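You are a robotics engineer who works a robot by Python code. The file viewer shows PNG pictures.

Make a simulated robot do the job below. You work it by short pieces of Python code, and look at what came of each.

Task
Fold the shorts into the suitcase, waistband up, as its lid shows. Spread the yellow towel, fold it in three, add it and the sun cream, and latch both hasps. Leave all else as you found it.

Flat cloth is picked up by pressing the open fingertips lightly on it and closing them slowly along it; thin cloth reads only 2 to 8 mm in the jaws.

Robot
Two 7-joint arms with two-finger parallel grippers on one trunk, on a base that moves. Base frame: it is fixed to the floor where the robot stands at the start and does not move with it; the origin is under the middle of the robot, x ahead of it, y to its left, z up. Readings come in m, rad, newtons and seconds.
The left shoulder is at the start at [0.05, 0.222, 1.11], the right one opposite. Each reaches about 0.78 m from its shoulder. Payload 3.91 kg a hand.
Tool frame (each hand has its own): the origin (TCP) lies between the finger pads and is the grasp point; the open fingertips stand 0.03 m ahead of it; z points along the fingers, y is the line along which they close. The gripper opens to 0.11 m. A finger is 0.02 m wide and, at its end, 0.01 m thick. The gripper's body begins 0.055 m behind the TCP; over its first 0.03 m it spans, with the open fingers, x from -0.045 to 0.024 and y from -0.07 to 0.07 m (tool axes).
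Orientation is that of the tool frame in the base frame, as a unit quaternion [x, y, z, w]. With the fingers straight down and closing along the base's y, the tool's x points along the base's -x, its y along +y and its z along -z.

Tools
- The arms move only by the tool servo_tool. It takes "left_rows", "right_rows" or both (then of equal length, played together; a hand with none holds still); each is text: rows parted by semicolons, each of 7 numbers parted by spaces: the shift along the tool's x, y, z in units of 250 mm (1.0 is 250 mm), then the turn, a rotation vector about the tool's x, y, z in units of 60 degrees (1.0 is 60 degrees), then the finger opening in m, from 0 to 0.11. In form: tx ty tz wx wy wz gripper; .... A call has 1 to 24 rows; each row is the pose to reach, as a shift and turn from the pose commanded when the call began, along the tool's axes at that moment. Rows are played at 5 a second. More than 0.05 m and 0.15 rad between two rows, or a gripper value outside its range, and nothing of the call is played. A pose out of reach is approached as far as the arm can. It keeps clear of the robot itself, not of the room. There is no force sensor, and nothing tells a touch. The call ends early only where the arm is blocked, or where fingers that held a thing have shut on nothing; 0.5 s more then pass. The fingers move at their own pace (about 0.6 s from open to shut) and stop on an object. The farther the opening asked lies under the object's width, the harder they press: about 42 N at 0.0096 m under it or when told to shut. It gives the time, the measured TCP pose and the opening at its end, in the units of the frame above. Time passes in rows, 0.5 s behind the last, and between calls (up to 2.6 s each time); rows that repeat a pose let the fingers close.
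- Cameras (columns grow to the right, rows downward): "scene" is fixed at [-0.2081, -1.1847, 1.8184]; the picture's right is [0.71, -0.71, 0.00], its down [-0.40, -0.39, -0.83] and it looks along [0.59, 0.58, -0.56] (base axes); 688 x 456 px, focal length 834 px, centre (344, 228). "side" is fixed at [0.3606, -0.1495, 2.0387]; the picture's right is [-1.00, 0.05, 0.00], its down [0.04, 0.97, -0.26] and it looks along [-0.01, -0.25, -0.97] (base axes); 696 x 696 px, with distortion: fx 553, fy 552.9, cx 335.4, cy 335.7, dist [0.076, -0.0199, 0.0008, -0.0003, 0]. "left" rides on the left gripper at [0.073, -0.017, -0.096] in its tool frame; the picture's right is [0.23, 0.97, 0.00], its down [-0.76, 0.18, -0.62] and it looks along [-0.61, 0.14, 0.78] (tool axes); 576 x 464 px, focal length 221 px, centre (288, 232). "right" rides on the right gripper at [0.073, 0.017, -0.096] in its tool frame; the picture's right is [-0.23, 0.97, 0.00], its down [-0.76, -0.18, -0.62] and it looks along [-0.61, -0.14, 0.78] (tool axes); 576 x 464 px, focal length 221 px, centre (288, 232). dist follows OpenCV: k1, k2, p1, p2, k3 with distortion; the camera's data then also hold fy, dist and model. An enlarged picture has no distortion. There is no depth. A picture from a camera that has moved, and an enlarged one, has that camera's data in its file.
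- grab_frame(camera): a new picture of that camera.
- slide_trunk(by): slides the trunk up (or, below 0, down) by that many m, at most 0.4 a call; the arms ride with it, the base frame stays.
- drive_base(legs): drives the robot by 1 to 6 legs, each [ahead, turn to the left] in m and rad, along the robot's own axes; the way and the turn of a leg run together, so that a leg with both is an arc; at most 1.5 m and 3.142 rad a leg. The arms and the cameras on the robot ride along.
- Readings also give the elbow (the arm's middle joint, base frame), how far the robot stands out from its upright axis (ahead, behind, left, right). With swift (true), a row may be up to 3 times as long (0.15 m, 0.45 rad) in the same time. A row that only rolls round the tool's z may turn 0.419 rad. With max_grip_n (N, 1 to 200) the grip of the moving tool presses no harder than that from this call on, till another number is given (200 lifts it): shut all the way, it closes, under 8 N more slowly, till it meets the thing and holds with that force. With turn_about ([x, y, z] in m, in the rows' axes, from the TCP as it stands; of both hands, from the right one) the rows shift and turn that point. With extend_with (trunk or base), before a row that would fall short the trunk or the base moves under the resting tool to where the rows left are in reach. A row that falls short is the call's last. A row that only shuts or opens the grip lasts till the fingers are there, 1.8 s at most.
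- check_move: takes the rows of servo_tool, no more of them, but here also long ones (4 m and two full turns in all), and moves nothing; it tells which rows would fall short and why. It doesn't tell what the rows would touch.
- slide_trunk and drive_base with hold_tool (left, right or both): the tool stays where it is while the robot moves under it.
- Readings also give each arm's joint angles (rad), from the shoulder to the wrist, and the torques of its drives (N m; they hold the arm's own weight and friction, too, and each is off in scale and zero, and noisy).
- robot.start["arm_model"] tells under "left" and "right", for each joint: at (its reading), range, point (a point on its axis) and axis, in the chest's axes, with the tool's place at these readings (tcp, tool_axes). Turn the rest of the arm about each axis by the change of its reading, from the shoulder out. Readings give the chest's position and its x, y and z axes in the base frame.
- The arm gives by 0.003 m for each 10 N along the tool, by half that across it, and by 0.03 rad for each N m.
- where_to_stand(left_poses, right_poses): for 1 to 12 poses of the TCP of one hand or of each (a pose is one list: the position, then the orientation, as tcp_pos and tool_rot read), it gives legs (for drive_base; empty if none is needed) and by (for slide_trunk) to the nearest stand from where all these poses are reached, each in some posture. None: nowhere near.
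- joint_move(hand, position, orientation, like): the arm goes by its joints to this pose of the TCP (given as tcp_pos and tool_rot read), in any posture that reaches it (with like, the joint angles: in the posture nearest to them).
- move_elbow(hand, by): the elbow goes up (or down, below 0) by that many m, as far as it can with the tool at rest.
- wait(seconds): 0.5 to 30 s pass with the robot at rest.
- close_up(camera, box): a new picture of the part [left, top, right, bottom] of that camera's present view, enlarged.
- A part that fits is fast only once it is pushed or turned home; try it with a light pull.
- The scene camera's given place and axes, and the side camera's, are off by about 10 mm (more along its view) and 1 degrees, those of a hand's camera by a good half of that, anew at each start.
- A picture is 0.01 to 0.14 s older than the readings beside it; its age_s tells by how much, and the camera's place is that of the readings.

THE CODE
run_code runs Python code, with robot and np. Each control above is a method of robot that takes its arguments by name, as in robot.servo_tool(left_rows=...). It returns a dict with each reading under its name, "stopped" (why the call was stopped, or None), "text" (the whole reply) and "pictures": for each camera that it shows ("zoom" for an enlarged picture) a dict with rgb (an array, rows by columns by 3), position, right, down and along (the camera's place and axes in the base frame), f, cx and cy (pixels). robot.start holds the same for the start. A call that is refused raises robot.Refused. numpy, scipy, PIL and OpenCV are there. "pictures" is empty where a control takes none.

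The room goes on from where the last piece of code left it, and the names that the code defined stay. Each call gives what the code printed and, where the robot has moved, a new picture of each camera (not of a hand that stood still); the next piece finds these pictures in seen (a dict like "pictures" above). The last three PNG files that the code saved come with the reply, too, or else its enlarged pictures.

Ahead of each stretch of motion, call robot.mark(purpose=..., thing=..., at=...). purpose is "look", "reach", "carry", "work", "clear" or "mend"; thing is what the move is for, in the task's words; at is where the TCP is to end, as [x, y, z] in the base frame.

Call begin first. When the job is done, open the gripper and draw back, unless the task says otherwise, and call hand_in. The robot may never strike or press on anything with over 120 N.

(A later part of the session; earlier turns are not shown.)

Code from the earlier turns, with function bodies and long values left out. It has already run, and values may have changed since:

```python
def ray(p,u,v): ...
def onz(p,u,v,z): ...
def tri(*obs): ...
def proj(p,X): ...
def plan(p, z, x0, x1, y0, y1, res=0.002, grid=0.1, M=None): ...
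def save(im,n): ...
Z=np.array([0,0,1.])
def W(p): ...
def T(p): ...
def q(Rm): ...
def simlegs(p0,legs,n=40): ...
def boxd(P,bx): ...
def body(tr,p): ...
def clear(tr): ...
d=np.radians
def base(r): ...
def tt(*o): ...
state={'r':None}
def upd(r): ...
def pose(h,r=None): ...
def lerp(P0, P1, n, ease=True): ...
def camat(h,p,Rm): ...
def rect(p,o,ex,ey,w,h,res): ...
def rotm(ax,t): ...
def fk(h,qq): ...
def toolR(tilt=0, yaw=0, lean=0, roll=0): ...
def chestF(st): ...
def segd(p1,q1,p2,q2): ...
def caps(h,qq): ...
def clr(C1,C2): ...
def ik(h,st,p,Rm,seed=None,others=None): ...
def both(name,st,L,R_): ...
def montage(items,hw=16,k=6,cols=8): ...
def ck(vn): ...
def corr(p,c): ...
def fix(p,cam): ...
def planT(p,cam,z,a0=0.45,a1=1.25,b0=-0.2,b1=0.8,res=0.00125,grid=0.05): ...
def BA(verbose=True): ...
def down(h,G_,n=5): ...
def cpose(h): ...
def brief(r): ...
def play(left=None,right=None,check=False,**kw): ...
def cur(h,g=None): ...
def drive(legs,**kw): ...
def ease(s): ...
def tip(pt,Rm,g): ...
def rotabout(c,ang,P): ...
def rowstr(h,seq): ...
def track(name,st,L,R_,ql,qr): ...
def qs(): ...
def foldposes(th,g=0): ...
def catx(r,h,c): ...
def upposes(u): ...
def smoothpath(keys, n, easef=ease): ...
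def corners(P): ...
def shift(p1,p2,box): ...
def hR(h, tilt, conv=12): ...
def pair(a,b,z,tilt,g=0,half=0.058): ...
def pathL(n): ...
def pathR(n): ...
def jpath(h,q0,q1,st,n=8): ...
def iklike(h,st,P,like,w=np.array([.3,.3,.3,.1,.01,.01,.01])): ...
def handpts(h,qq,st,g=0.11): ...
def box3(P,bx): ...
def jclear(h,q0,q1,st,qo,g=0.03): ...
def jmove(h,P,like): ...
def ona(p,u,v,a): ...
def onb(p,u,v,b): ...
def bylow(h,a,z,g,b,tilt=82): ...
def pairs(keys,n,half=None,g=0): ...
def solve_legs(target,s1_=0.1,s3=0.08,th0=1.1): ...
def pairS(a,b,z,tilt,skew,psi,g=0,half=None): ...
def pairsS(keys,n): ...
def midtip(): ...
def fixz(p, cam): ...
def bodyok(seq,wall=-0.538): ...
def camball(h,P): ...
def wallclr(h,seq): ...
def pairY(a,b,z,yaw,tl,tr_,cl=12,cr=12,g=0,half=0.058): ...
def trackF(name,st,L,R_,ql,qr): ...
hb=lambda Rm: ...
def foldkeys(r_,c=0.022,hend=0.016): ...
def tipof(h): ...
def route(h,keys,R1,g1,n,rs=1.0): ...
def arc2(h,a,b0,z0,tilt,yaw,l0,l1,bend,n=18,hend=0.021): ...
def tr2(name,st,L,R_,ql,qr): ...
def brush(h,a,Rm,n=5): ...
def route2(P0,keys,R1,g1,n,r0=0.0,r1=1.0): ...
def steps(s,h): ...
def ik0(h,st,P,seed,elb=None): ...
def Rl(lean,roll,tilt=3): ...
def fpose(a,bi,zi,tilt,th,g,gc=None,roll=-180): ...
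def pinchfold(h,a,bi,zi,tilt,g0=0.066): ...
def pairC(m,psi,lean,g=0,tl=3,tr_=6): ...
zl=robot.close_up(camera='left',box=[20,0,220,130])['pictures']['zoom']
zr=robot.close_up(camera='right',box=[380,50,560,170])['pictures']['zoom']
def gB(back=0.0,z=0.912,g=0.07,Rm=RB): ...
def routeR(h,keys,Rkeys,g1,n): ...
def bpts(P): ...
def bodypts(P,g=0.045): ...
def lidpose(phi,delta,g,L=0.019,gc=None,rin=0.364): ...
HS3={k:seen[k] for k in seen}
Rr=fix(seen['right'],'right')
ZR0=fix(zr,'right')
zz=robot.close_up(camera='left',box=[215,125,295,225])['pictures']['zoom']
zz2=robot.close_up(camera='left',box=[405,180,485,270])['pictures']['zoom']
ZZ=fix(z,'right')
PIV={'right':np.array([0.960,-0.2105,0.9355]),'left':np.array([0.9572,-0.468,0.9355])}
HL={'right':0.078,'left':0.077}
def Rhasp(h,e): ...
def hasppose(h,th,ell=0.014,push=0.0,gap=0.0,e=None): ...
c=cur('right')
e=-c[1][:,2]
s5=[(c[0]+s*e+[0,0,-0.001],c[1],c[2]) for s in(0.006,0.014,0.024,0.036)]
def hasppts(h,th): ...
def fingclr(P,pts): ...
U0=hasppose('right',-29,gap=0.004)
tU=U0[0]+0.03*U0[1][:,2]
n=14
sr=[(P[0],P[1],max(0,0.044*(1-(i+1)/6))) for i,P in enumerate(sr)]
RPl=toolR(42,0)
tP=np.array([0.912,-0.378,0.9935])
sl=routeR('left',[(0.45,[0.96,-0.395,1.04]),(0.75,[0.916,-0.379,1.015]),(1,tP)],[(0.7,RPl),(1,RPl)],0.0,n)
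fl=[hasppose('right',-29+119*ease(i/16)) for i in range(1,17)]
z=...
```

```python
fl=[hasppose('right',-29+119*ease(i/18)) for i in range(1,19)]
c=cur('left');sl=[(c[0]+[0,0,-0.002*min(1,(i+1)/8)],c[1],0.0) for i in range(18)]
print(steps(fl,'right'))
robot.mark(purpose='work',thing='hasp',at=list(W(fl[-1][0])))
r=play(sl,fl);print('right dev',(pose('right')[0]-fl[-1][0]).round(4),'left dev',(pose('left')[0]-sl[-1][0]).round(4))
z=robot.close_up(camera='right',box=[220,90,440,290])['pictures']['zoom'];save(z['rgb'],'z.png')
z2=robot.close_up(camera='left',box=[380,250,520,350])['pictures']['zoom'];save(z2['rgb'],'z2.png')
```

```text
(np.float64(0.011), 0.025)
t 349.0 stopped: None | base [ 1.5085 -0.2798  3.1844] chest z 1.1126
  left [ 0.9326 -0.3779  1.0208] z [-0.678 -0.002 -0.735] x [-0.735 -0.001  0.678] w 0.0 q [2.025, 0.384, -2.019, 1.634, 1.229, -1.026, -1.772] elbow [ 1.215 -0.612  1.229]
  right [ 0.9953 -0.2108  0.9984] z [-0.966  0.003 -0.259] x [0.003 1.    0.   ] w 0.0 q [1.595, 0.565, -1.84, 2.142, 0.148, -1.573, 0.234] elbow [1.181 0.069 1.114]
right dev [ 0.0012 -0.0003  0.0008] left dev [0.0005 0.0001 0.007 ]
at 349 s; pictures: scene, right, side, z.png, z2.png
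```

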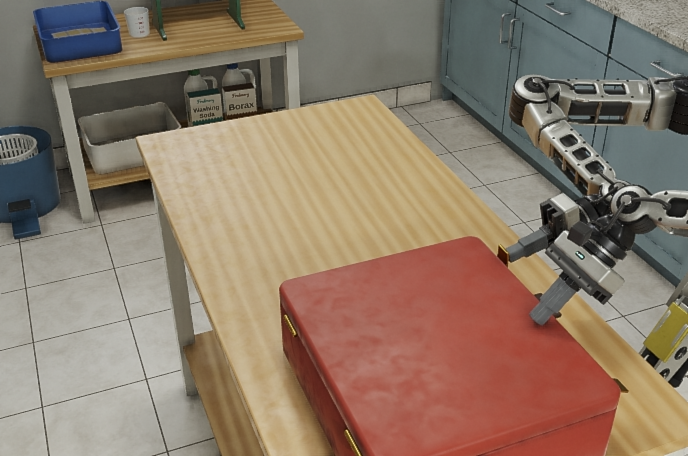

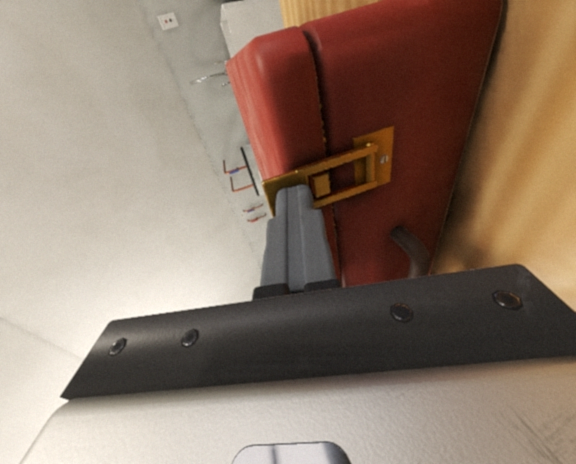

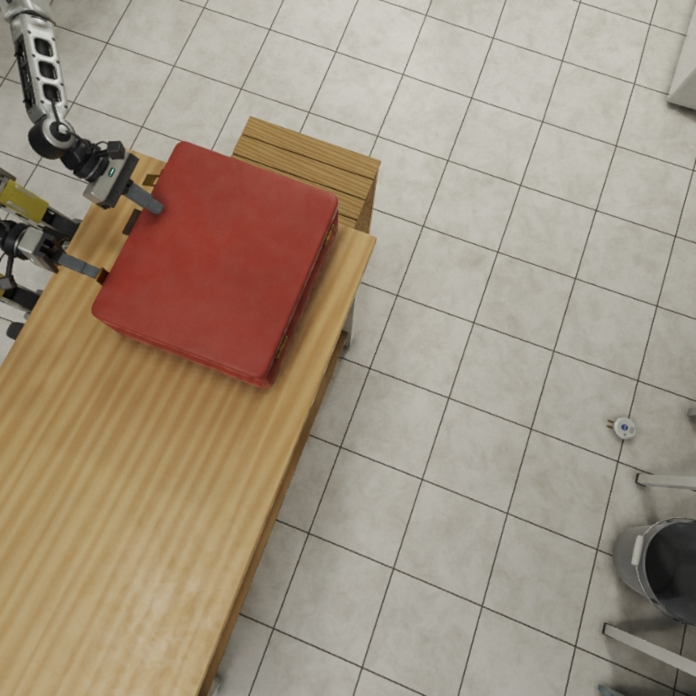

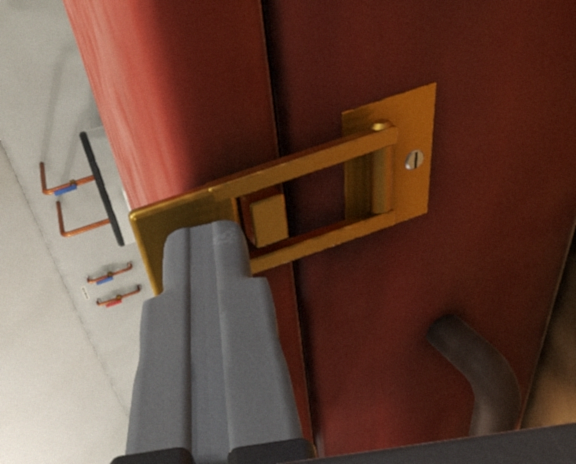

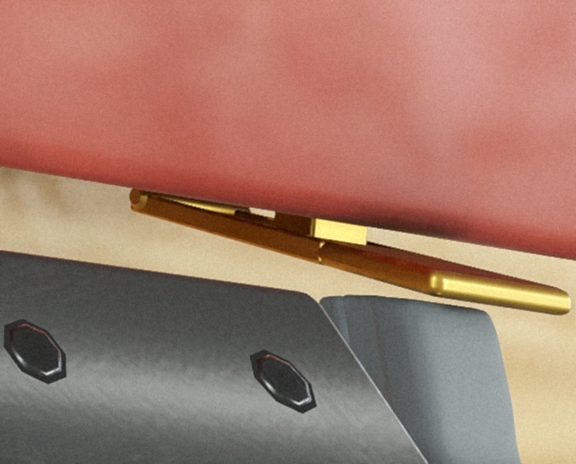

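```python
A=fix(z,'right');B=fix(z2,'left')
print('tip +b',tt((A,134,213),(B,569,298)))
print('tip -b',onz(B,436,285,1.013) is not None and T(onz(B,436,285,1.013)).round(4))
print('catch top front',T(onz(B,315,239,0.976)).round(4),T(onz(B,366,245,0.976)).round(4),' lid front',T(onz(B,315,216,0.976)).round(4))
print('catch front tri',tt((A,251,203),(B,366,245)))
print('fingertip',tipof('right'))
z3=robot.close_up(camera='scene',box=[470,220,550,290])['pictures']['zoom'];save(z3['rgb'],'z.png')
z4_=robot.close_up(camera='side',box=[75,250,135,310])['pictures']['zoom'];save(z4_['rgb'],'z2.png')
```

```text
tip +b (array([ 0.9582, -0.1959,  1.0064]), [0.001, 0.001])
tip -b [ 0.9582 -0.2311  1.013 ]
catch top front [ 0.9572 -0.2156  0.976 ] [ 0.9568 -0.203   0.976 ]  lid front [ 0.9524 -0.2161  0.976 ]
catch front tri (array([ 0.9576, -0.2036,  0.9748]), [0.0015, 0.0015])
fingertip [ 0.9651 -0.2105  0.9898]
at 349 s; pictures: z.png, z2.png
```

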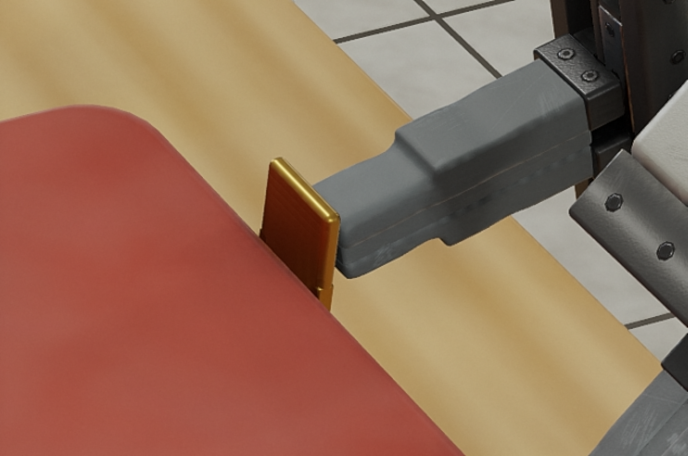

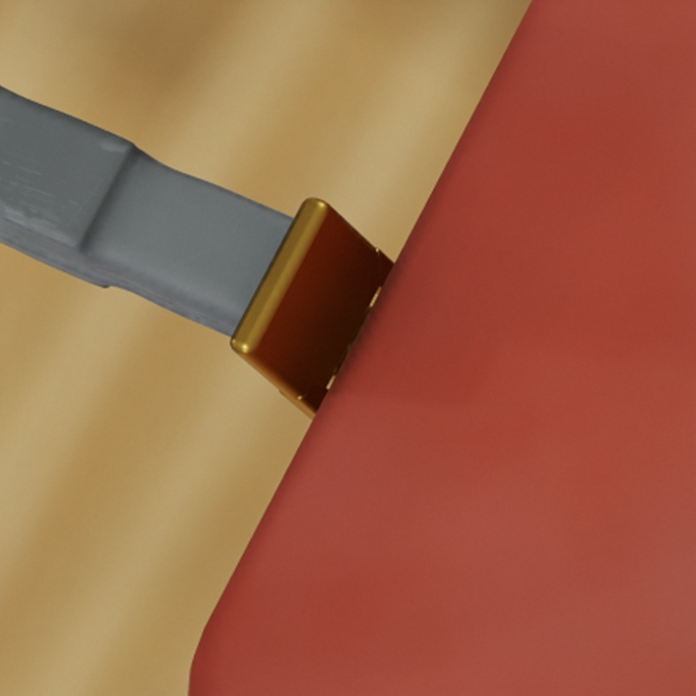

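```python
fl=[hasppose('right',90,push=p) for p in(0.003,0.006,0.009,0.011)]
r=play(None,fl);print('right dev',(pose('right')[0]-fl[-1][0]).round(4),'left dev',(pose('left')[0]-cur('left')[0]).round(4),pose('right')[0])
z=robot.close_up(camera='right',box=[220,90,440,290])['pictures']['zoom'];save(z['rgb'],'z.png')
z2=robot.close_up(camera='left',box=[380,250,520,350])['pictures']['zoom'];save(z2['rgb'],'z2.png')
```

```text
t 350.1 stopped: None | base [ 1.5084 -0.2798  3.1844] chest z 1.1126
  left [ 0.9317 -0.3775  1.0208] z [-0.68  -0.    -0.733] x [-0.733 -0.001  0.68 ] w 0.0 q [2.023, 0.384, -2.019, 1.63, 1.225, -1.023, -1.77] elbow [ 1.214 -0.611  1.228]
  right [ 0.9883 -0.2102  0.9981] z [-0.965  0.004 -0.262] x [0.004 1.    0.   ] w 0.0 q [1.593, 0.564, -1.834, 2.115, 0.154, -1.546, 0.225] elbow [1.181 0.069 1.114]
right dev [0.0053 0.0003 0.0005] left dev [-0.0004  0.0005  0.007 ] [ 0.9883 -0.2102  0.9981]
at 350 s; pictures: scene, right, side, z.png, z2.png
```

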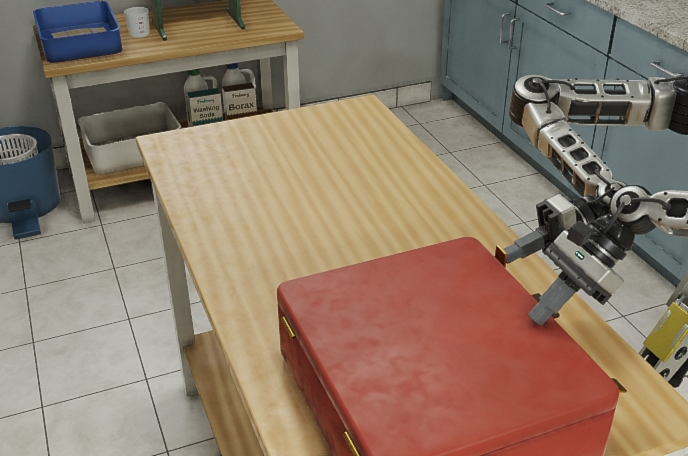

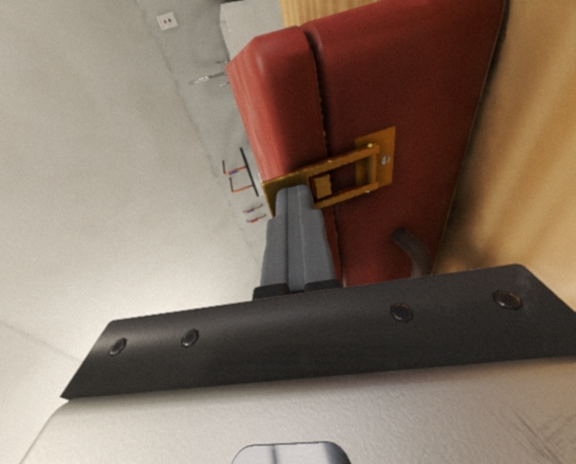

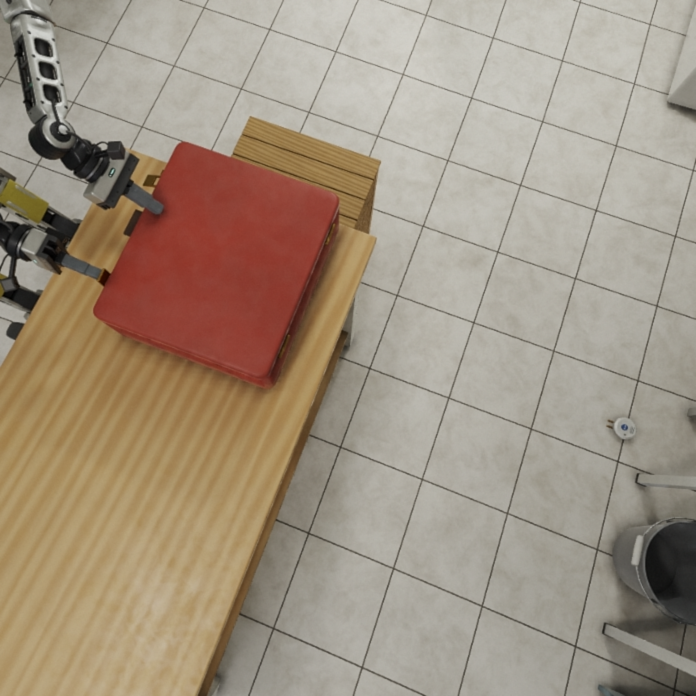

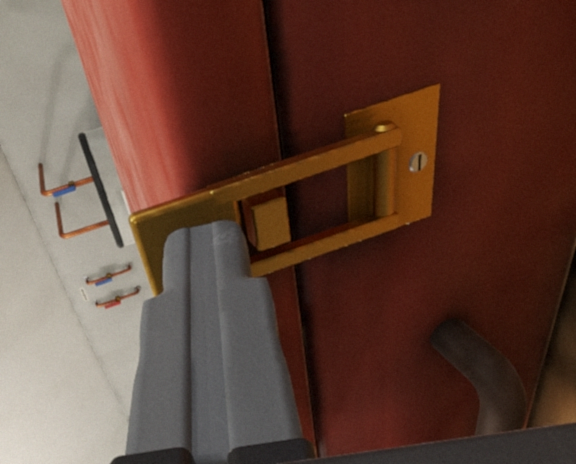

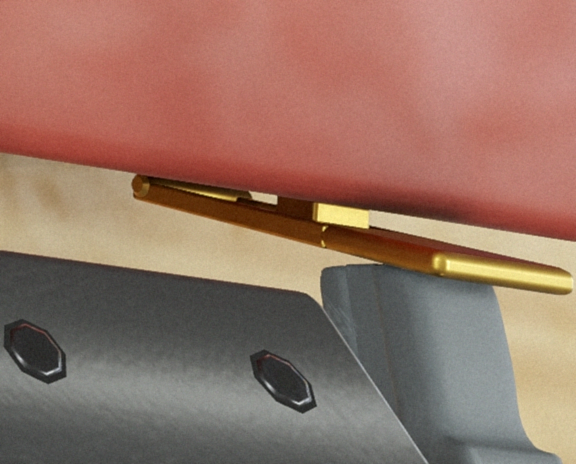

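```python
A=fix(z,'right');B=fix(z2,'left')
print('tip +b',tt((A,134,218),(B,571,280)))
print('rail joint -b', tt((A,252,268),(B,324,237)))
print('barrel -b end',tt((A,392,219),(B,140,185)))
print('barrel -b (z fixed)',T(onz(B,140,185,0.9355)).round(4),'tip -b',T(onz(B,441,264,1.0065)).round(4),'tip +b',T(onz(B,570,281,1.0065)).round(4))
print('lid edge',[T(onz(B,u,v,0.985)).round(4) for u,v in[(5,152),(250,190),(570,239)]])
print('catch front corners (right cam, b known)',[onb(A,u,v,b) for u,v,b in[(254,205,-0.2025),(286,196,-0.2025),(291,241,-0.2155),(258,249,-0.2155)]])
z5_=robot.close_up(camera='right',box=[290,150,360,215])['pictures']['zoom'];save(z5_['rgb'],'z.png')
z6_=robot.close_up(camera='left',box=[425,280,485,325])['pictures']['zoom'];save(z6_['rgb'],'z2.png')
```

```text
tip +b (array([ 0.954 , -0.1955,  1.0066]), [0.001, 0.001])
rail joint -b (array([ 0.9562, -0.2194,  0.9794]), [0.0021, 0.0021])
barrel -b end (array([ 0.9537, -0.2222,  0.9323]), [0.0008, 0.0008])
barrel -b (z fixed) [ 0.953  -0.2241  0.9355] tip -b [ 0.9544 -0.2219  1.0065] tip +b [ 0.954  -0.194   1.0065]
lid edge [array([ 0.9477, -0.2939,  0.985 ]), array([ 0.9477, -0.2406,  0.985 ]), array([ 0.9475, -0.1631,  0.985 ])]
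catch front corners (right cam, b known) [array([ 0.9563, -0.2025,  0.9742]), array([ 0.9573, -0.2025,  0.9654]), array([ 0.9587, -0.2155,  0.966 ]), array([ 0.957 , -0.2155,  0.9753])]
at 350 s; pictures: z.png, z2.png
```

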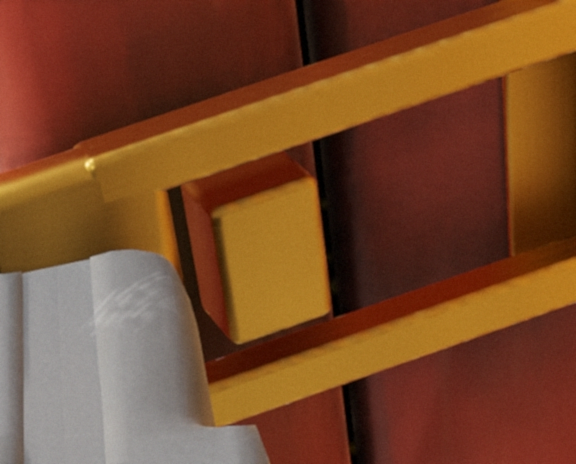

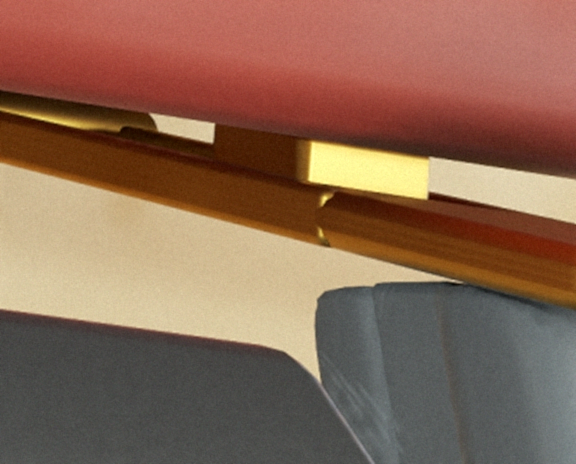

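```python
D=fix(seen['side'],'side');S=fix(seen['scene'],'scene')
z7=robot.close_up(camera='side',box=[125,155,185,205])['pictures']['zoom'];z8=robot.close_up(camera='scene',box=[590,360,650,410])['pictures']['zoom']
PIV['left']=np.array([0.958,-0.468,0.9345]);HL['left']=0.076
U0=hasppose('left',-28,gap=0.005);tU=U0[0]+0.03*U0[1][:,2];print(tU,bodypts(U0,0)[:,2].min())
n=18
sl=routeR('left',[(0.12,[0.916,-0.379,1.016]),(0.38,[1.0,-0.43,1.005]),(0.62,[1.055,-0.463,0.925]),(0.82,tU-0.026*U0[1][:,2]),(1,tU)],[(0.1,cur('left')[1]),(0.7,U0[1]),(1,U0[1])],0.0,n)
RPr=rotm(Z,d(18))@hR('right',40,0);tP=np.array([0.905,-0.365,0.9915])
sr=routeR('right',[(0.14,[0.978,-0.212,0.995]),(0.36,[0.975,-0.24,1.04]),(0.66,[0.92,-0.335,1.04]),(0.85,[0.906,-0.363,1.012]),(1,tP)],[(0.12,cur('right')[1]),(0.8,RPr),(1,RPr)],0.0,n)
print(steps(sl,'left'),steps(sr,'right'))
print('L-hasp',[round(float(fingclr(P,hasppts('left',-28))),3) for P in sl])
case=np.array([[a,b,0.994] for a in np.linspace(0.86,0.95,19) for b in np.linspace(-0.55,-0.14,83)]+[[0.97,b,0.985] for b in np.linspace(-0.37,-0.3,8)])
print('L-case',[round(float(fingclr(P,case)),3) for P in sl])
print('R-hasp',[round(float(fingclr(P,hasppts('right',90)+[-0.006,0,0])),3) for P in sr]);print('R-case',[round(float(fingclr(P,case)),3) for P in sr])
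st=tuple(base(state['r']))+(1.11,);ql,qr=qs()
for i in(2,5,8,11,17): ql,qr=tr2(str(i),st,sl[i],sr[i],ql,qr)
fl=[hasppose('left',-28+118*ease(i/18)) for i in range(1,19)]
tr2('latched',st,fl[-1],sr[-1],ql,qr)
play(sl,sr,check=True);play(sl[2::3]+fl,[sr[i] for i in range(2,18,3)]+[sr[-1]]*18,check=True)
save(np.hstack([z7['rgb'][120:576],z8['rgb']]),'z.png')
```

```text
[ 1.021  -0.468   0.8763] 0.8680958550152909
(np.float64(0.036), 0.027) (np.float64(0.031), 0.07)
L-hasp [0.096, 0.101, 0.104, 0.098, 0.085, 0.076, 0.077, 0.074, 0.061, 0.044, 0.035, 0.025, 0.016, 0.01, 0.008, 0.007, 0.006, 0.005]
L-case [0.0, 0.01, 0.015, 0.015, 0.013, 0.026, 0.043, 0.059, 0.081, 0.105, 0.118, 0.124, 0.127, 0.128, 0.129, 0.126, 0.121, 0.118]
R-hasp [0.003, 0.012, 0.018, 0.018, 0.019, 0.025, 0.029, 0.033, 0.051, 0.073, 0.092, 0.095, 0.096, 0.096, 0.095, 0.095, 0.094, 0.094]
R-case [0.011, 0.019, 0.026, 0.028, 0.032, 0.041, 0.047, 0.043, 0.039, 0.038, 0.038, 0.036, 0.026, 0.015, 0.007, 0.001, 0.0, 0.0]
2 err 0.000 0.000 arms 0.069 [ 1.86  0.46 -1.73  1.64  1.13 -1.24 -1.89] [ 1.37  0.59 -1.59  2.18  0.05 -1.64  0.02]
5 err 0.000 0.000 arms 0.068 [ 1.61  0.65 -1.43  1.98  0.89 -1.47 -1.86] [ 1.28  0.53 -1.23  2.15  0.3  -1.66 -0.31]
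8 err 0.000 0.000 arms 0.082 [ 1.29  0.86 -1.28  2.33  0.63 -1.55 -1.82] [ 1.37  0.35 -1.17  1.89  0.55 -1.62 -0.45]
11 err 0.000 0.000 arms 0.128 [ 0.94  0.94 -1.24  2.4   0.26 -1.45 -1.82] [ 1.42  0.12 -1.09  1.47  0.69 -1.55 -0.69]
17 err 0.000 0.000 arms 0.106 [ 0.91  0.9  -1.26  2.25  0.2  -1.33 -1.83] [ 1.32  0.02 -1.03  1.31  0.65 -1.51 -0.81]
latched err 0.000 0.000 arms 0.042 [ 1.    0.87 -1.18  2.2   0.01 -1.25 -1.83] [ 1.28 -0.01 -0.96  1.31  0.58 -1.54 -0.85]
every row is in reach
every row is in reach
at 350 s; pictures: scene, side, z.png
```

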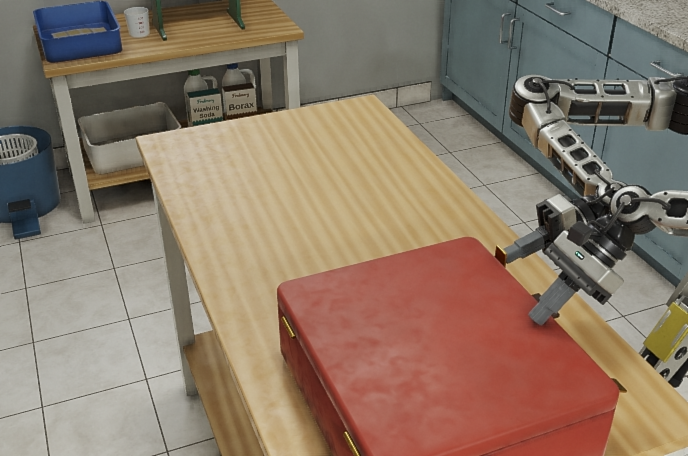

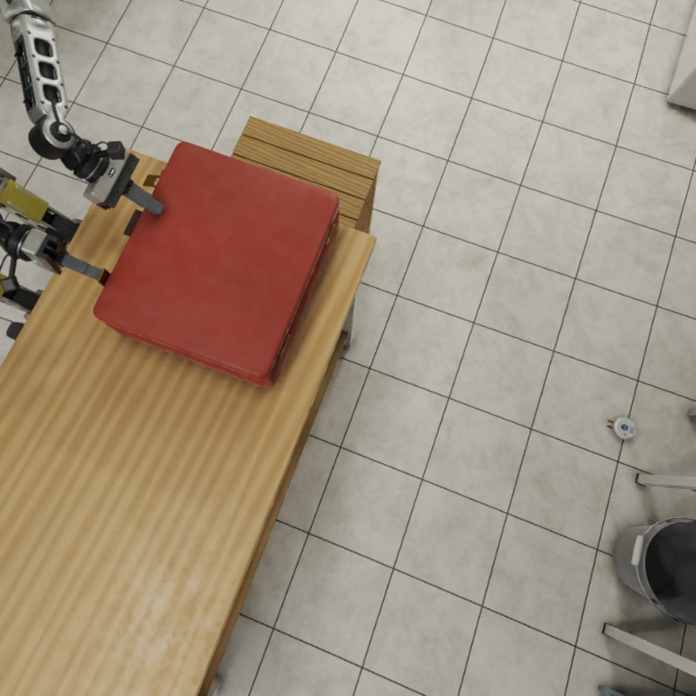

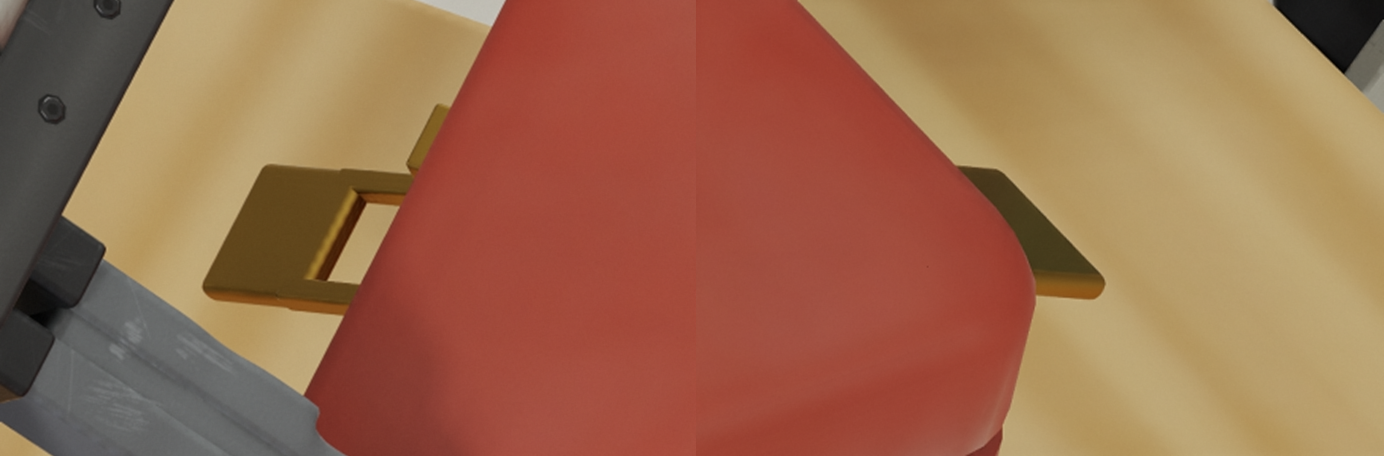

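```python
Z7=fix(z7,'side');Z8=fix(z8,'scene')
print(tt((Z7,204,407),(Z8,408,280)),tt((Z7,266,286),(Z8,304,170)))
sl2=[cur('left')]+sl;sr2=[hasppose('right',90,push=0.003)]+sr
robot.mark(purpose='reach',thing='hasp',at=list(W(U0[0])))
r=play(sl2,sr2);print('right dev',(pose('right')[0]-sr[-1][0]).round(4),'left dev',(pose('left')[0]-sl[-1][0]).round(4))
z=robot.close_up(camera='left',box=[160,20,440,300])['pictures']['zoom'];save(z['rgb'],'z.png')
```

```text
(array([ 1.0358, -0.4673,  0.8798]), [0.0026, 0.0026]) (array([ 1.0045, -0.4738,  0.9264]), [0.0022, 0.0022])
t 354.3 stopped: None | base [ 1.5084 -0.2798  3.1844] chest z 1.1129
  left [ 1.0459 -0.4682  0.8938] z [-0.821 -0.003 -0.571] x [-0.571  0.005  0.821] w 0.0 q [1.719, 0.805, -2.183, 2.239, 0.271, -1.197, -1.267] elbow [ 1.26  -0.718  1.134]
  right [ 0.924  -0.3586  1.0198] z [-0.615 -0.2   -0.763] x [-0.308  0.951 -0.001] w 0.0 q [1.693, 0.131, -1.571, 1.325, 1.1, -1.21, -0.546] elbow [ 1.153 -0.056  1.149]
right dev [0.0006 0.0005 0.0053] left dev [ 0.0002 -0.0002  0.0004]
at 354 s; pictures: scene, right, left, side, z.png
```

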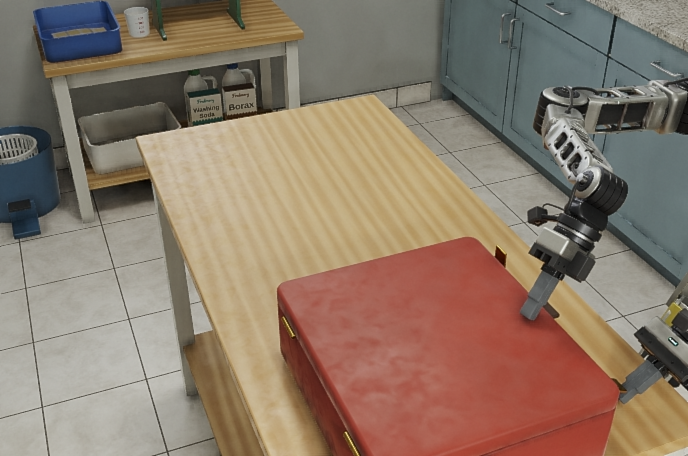

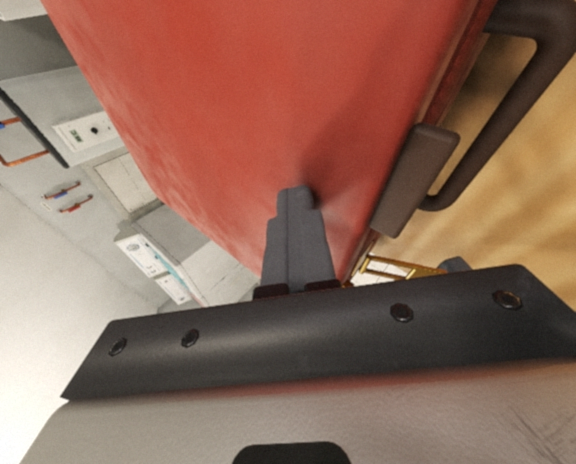

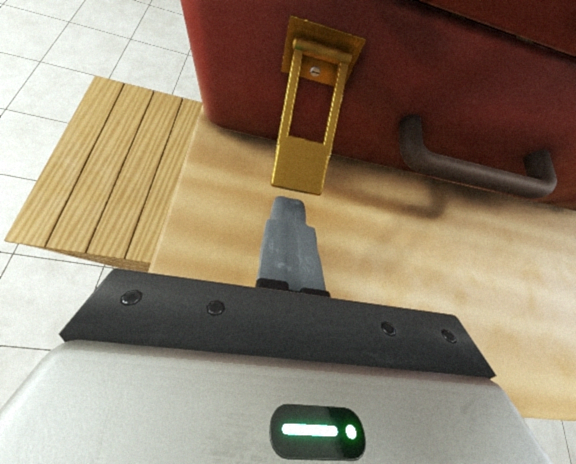

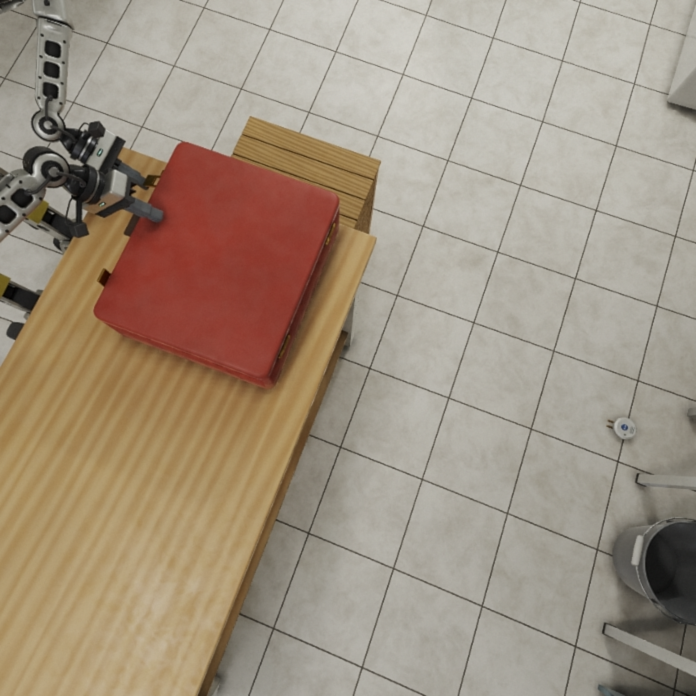

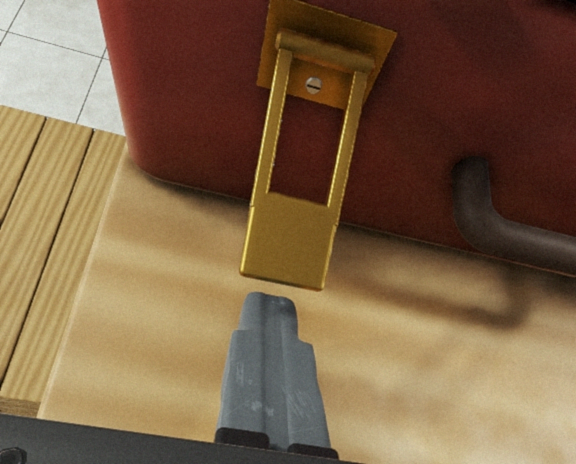

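```python
A=fix(z,'left')
print('tip -b',tt((A,241,273),(Z7,266,286),(Z8,408,280)));print('tip +b',tt((A,323,289),(Z7,204,407),(Z8,304,170)))
print('barrel',onb(A,277,40,-0.4835),onb(A,375,63,-0.4525), ona(A,277,40,0.956),ona(A,375,63,0.956))
print(tipof('left'))
```

```text
tip -b (array([ 1.0193, -0.4838,  0.9042]), [0.0013, 0.0004, 0.001])
tip +b (array([ 1.0194, -0.4557,  0.9047]), [0.0018, 0.0005, 0.0014])
barrel [ 0.9108 -0.4835  0.9083] [ 0.9532 -0.4525  0.9365] [ 0.956  -0.4845  0.9364] [ 0.956  -0.4532  0.9382]
[ 1.021  -0.468   0.8763]
at 354 s; pictures: none, as the robot has not moved
```

```python
PIV['left']=np.array([0.956,-0.469,0.936]);HL['left']=0.071
fl=[hasppose('left',-27,ell=0.013,gap=0.003)]+[hasppose('left',-26.5+116.5*ease(i/17),ell=0.013) for i in range(1,18)]+[hasppose('left',90,ell=0.013,push=0.003)]
c=cur('right');sr=[(c[0]+[0,0,-0.002*min(1,(i+1)/8)],c[1],0.0) for i in range(len(fl))]
print(steps(fl,'left'))
if play(fl,sr,check=True):
    robot.mark(purpose='work',thing='hasp',at=list(W(fl[-1][0])))
    r=play(fl,sr);print('left dev',(pose('left')[0]-fl[-1][0]).round(4),'right dev',(pose('right')[0]-sr[-1][0]).round(4))
    z=robot.close_up(camera='left',box=[200,110,400,300])['pictures']['zoom'];save(z['rgb'],'z.png')
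    z2=robot.close_up(camera='scene',box=[570,350,670,430])['pictures']['zoom'];save(z2['rgb'],'z2.png')
    z3=robot.close_up(camera='side',box=[130,140,200,210])['pictures']['zoom'];save(z3['rgb'],'z3.png')
```

```text
(np.float64(0.01), 0.026)
every row is in reach
t 358.4 stopped: None | base [ 1.5085 -0.2798  3.1844] chest z 1.1123
  left [ 0.9897 -0.4685  0.9939] z [-0.966 -0.002 -0.257] x [-0.257 -0.004  0.966] w 0.0 q [1.801, 0.812, -2.101, 2.18, 0.073, -1.225, -1.243] elbow [ 1.264 -0.719  1.152]
  right [ 0.924  -0.3587  1.0196] z [-0.619 -0.198 -0.761] x [-0.306  0.952  0.001] w 0.0 q [1.693, 0.129, -1.573, 1.321, 1.096, -1.208, -0.546] elbow [ 1.153 -0.056  1.148]
left dev [0.0027 0.0005 0.0018] right dev [0.0007 0.0004 0.0071]
at 358 s; pictures: scene, left, side, z.png, z2.png, z3.png
```

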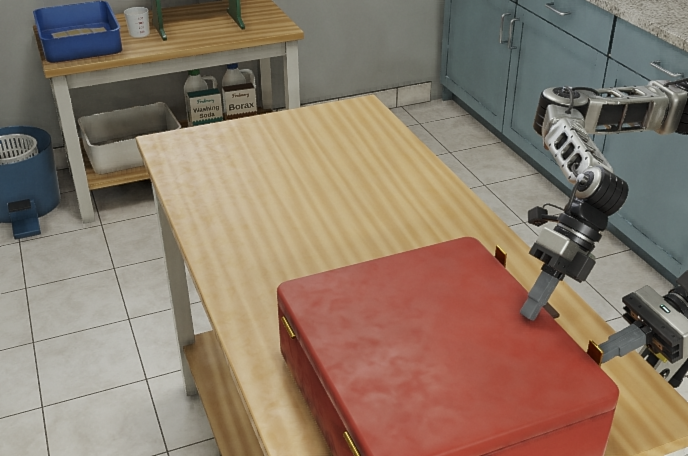

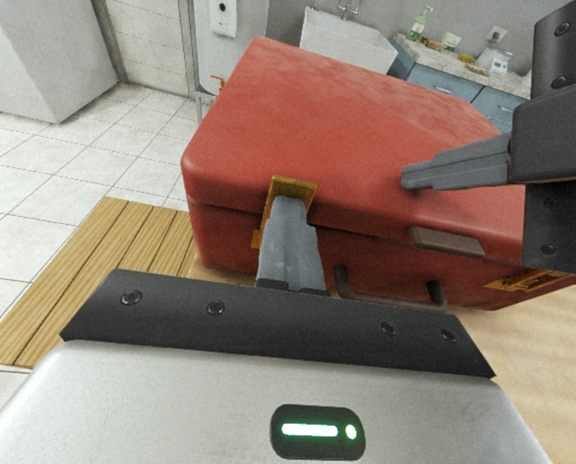

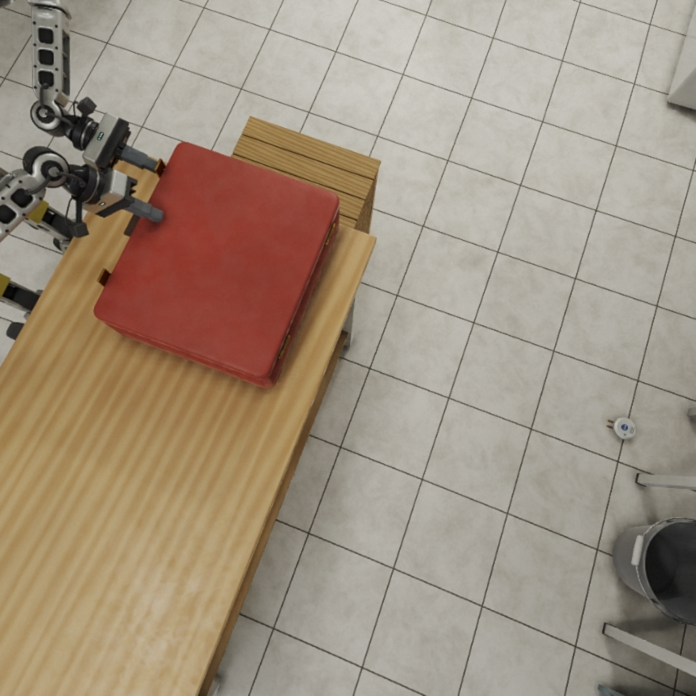

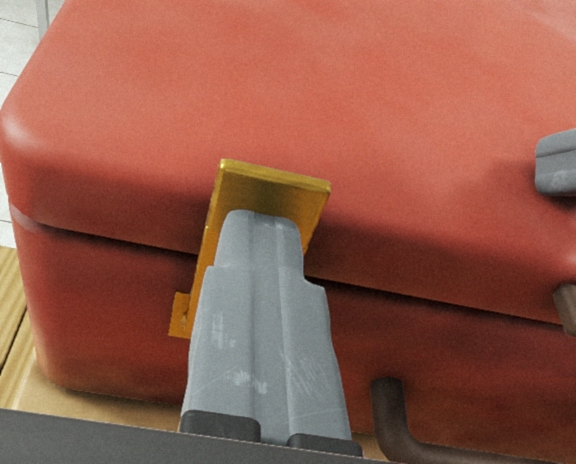

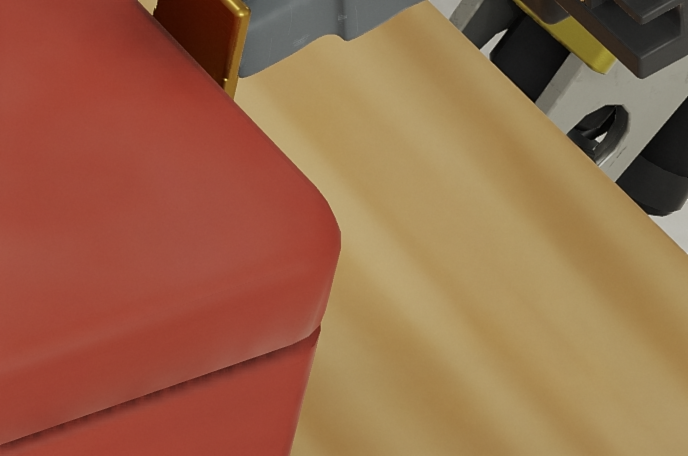

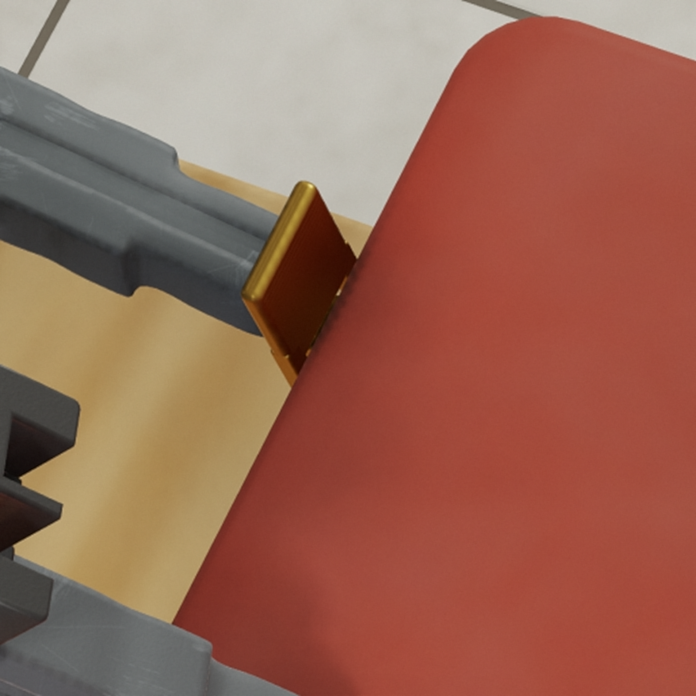

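```python
A=fix(z,'left');C=fix(z3,'side')
print('L tip -b',tt((A,224,162),(C,304,187)),'+b',tt((A,329,183),(C,249,296)))
print('L tip z-fixed',T(onz(C,304,187,1.0065)).round(4),T(onz(C,249,296,1.0065)).round(4),'lid edge',[T(onz(C,u,v,0.985)).round(4) for u,v in[(400,175),(250,477)]])
z4_=robot.close_up(camera='side',box=[70,242,140,312])['pictures']['zoom'];save(z4_['rgb'],'z.png')
z5_=robot.close_up(camera='scene',box=[480,230,620,380])['pictures']['zoom'];save(z5_['rgb'],'z2.png')
z6_=robot.close_up(camera='right',box=[300,200,420,300])['pictures']['zoom'];save(z6_['rgb'],'z3.png')
```

```text
L tip -b (array([ 0.9535, -0.4824,  1.0072]), [0.0001, 0.0001]) +b (array([ 0.9531, -0.4549,  1.0077]), [0.0003, 0.0003])
L tip z-fixed [ 0.9539 -0.4828  1.0065] [ 0.9537 -0.4556  1.0065] lid edge [array([ 0.9478, -0.5028,  0.985 ]), array([ 0.9471, -0.4266,  0.985 ])]
at 358 s; pictures: z.png, z2.png, z3.png
```

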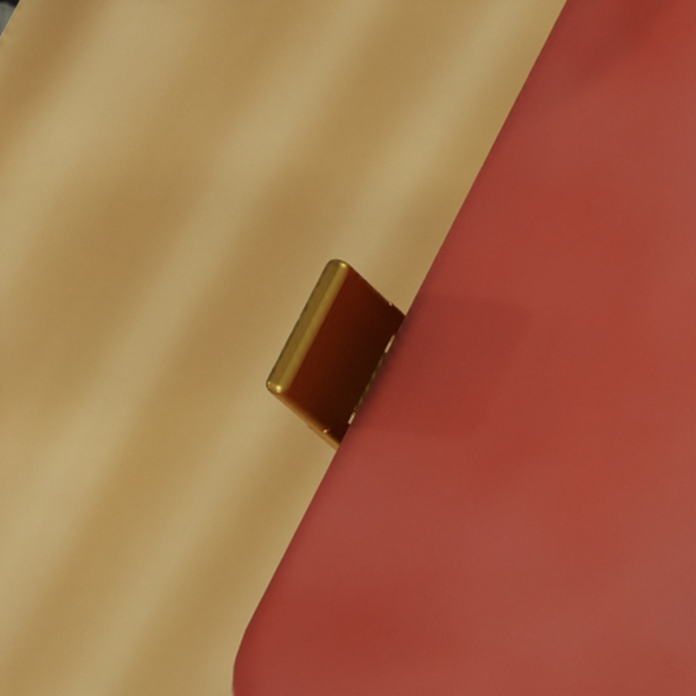

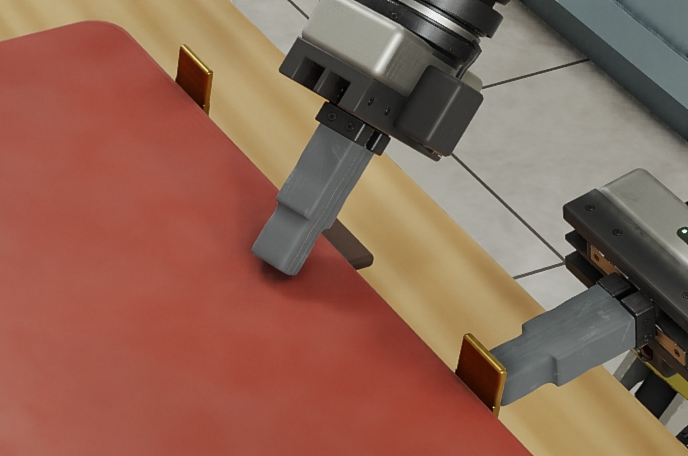

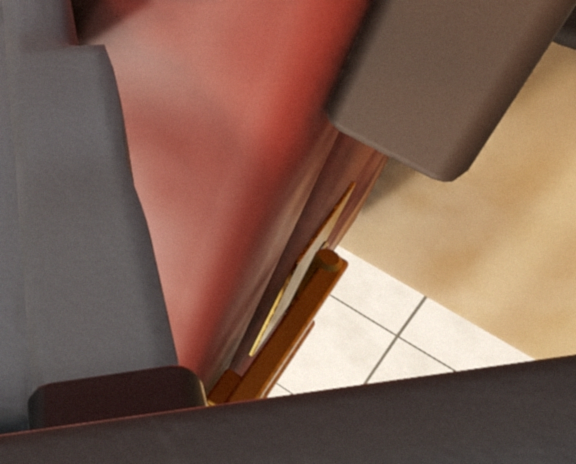

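```python
n=10
sl=routeR('left',[(0.25,[0.985,-0.469,0.99]),(1,[1.075,-0.475,1.03])],[(1,toolR(68,0))],0.08,n)
sr=routeR('right',[(0.3,[0.915,-0.358,1.03]),(1,[1.03,-0.25,1.10])],[(1,rotm(Z,d(10))@hR('right',55,0))],0.08,n)
sl=[(P[0],P[1],0.08*float(np.clip((i-1)/6,0,1))) for i,P in enumerate(sl)];sr=[(P[0],P[1],0.08*float(np.clip((i-2)/6,0,1))) for i,P in enumerate(sr)]
hp=np.vstack([hasppts('right',90)+[-0.006,0,0],hasppts('left',90)])
print([round(float(fingclr(P,np.vstack([case,hp]))),3) for P in sr],steps(sl,'left'),steps(sr,'right'))
if play(sl,sr,check=True):
    robot.mark(purpose='clear',thing='suitcase',at=list(W(sl[-1][0])))
    r=play(sl,sr)
    z=robot.close_up(camera='left',box=[200,100,540,320])['pictures']['zoom'];save(z['rgb'],'z.png')
    z2=robot.close_up(camera='left',box=[230,130,340,240])['pictures']['zoom'];save(z2['rgb'],'z2.png')
```

```text
[0.0, 0.01, 0.024, 0.033, 0.042, 0.052, 0.068, 0.086, 0.097, 0.109] (np.float64(0.016), 0.015) (np.float64(0.032), 0.037)
left hand would fall short: row 8, 9, 10 (row 8: joint 4 at its end (1 is at the shoulder); short by 0.011 m and 0.0 rad; the last pose is in reach with the trunk moved by -0.15 m; with extend_with the robot looks for a place from which the rows are in reach)
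at 358 s; pictures: scene, side
```

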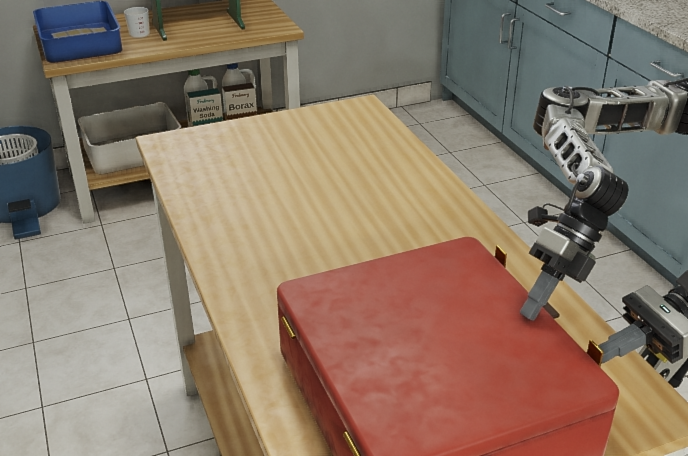

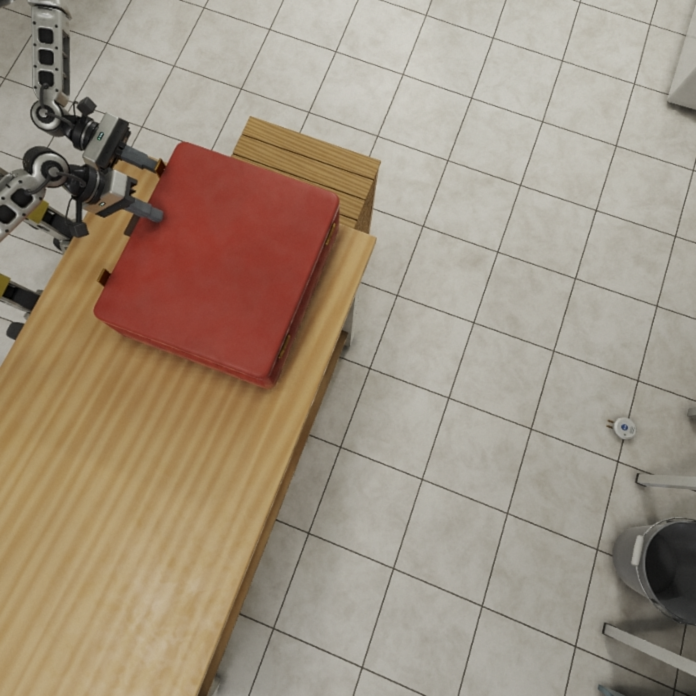

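```python
sl=routeR('left',[(0.25,[0.985,-0.469,0.99]),(1,[1.075,-0.475,1.02])],[(1,toolR(50,0))],0.08,n)
sl=[(P[0],P[1],0.08*float(np.clip((i-1)/6,0,1))) for i,P in enumerate(sl)]
if play(sl,sr,check=True):
    robot.mark(purpose='clear',thing='suitcase',at=list(W(sl[-1][0])))
    r=play(sl,sr)
    z=robot.close_up(camera='left',box=[200,60,540,280])['pictures']['zoom'];save(z['rgb'],'z.png')
    z2=robot.close_up(camera='left',box=[245,60,345,170])['pictures']['zoom'];save(z2['rgb'],'z2.png')
```

```text
every row is in reach
t 360.9 stopped: None | base [ 1.5085 -0.2798  3.1844] chest z 1.1129
  left [ 1.0984 -0.4754  1.039 ] z [-0.765 -0.    -0.644] x [-0.644  0.005  0.765] w 0.0799 q [2.169, 0.976, -1.979, 2.47, 0.96, -1.286, -1.569] elbow [ 1.324 -0.748  1.209]
  right [ 1.0541 -0.2452  1.118 ] z [-0.807 -0.142 -0.573] x [-0.175  0.984  0.003] w 0.08 q [1.911, 0.564, -1.478, 2.168, 1.007, -1.546, -0.093] elbow [1.196 0.069 1.202]
at 361 s; pictures: scene, right, left, side, z.png, z2.png
```

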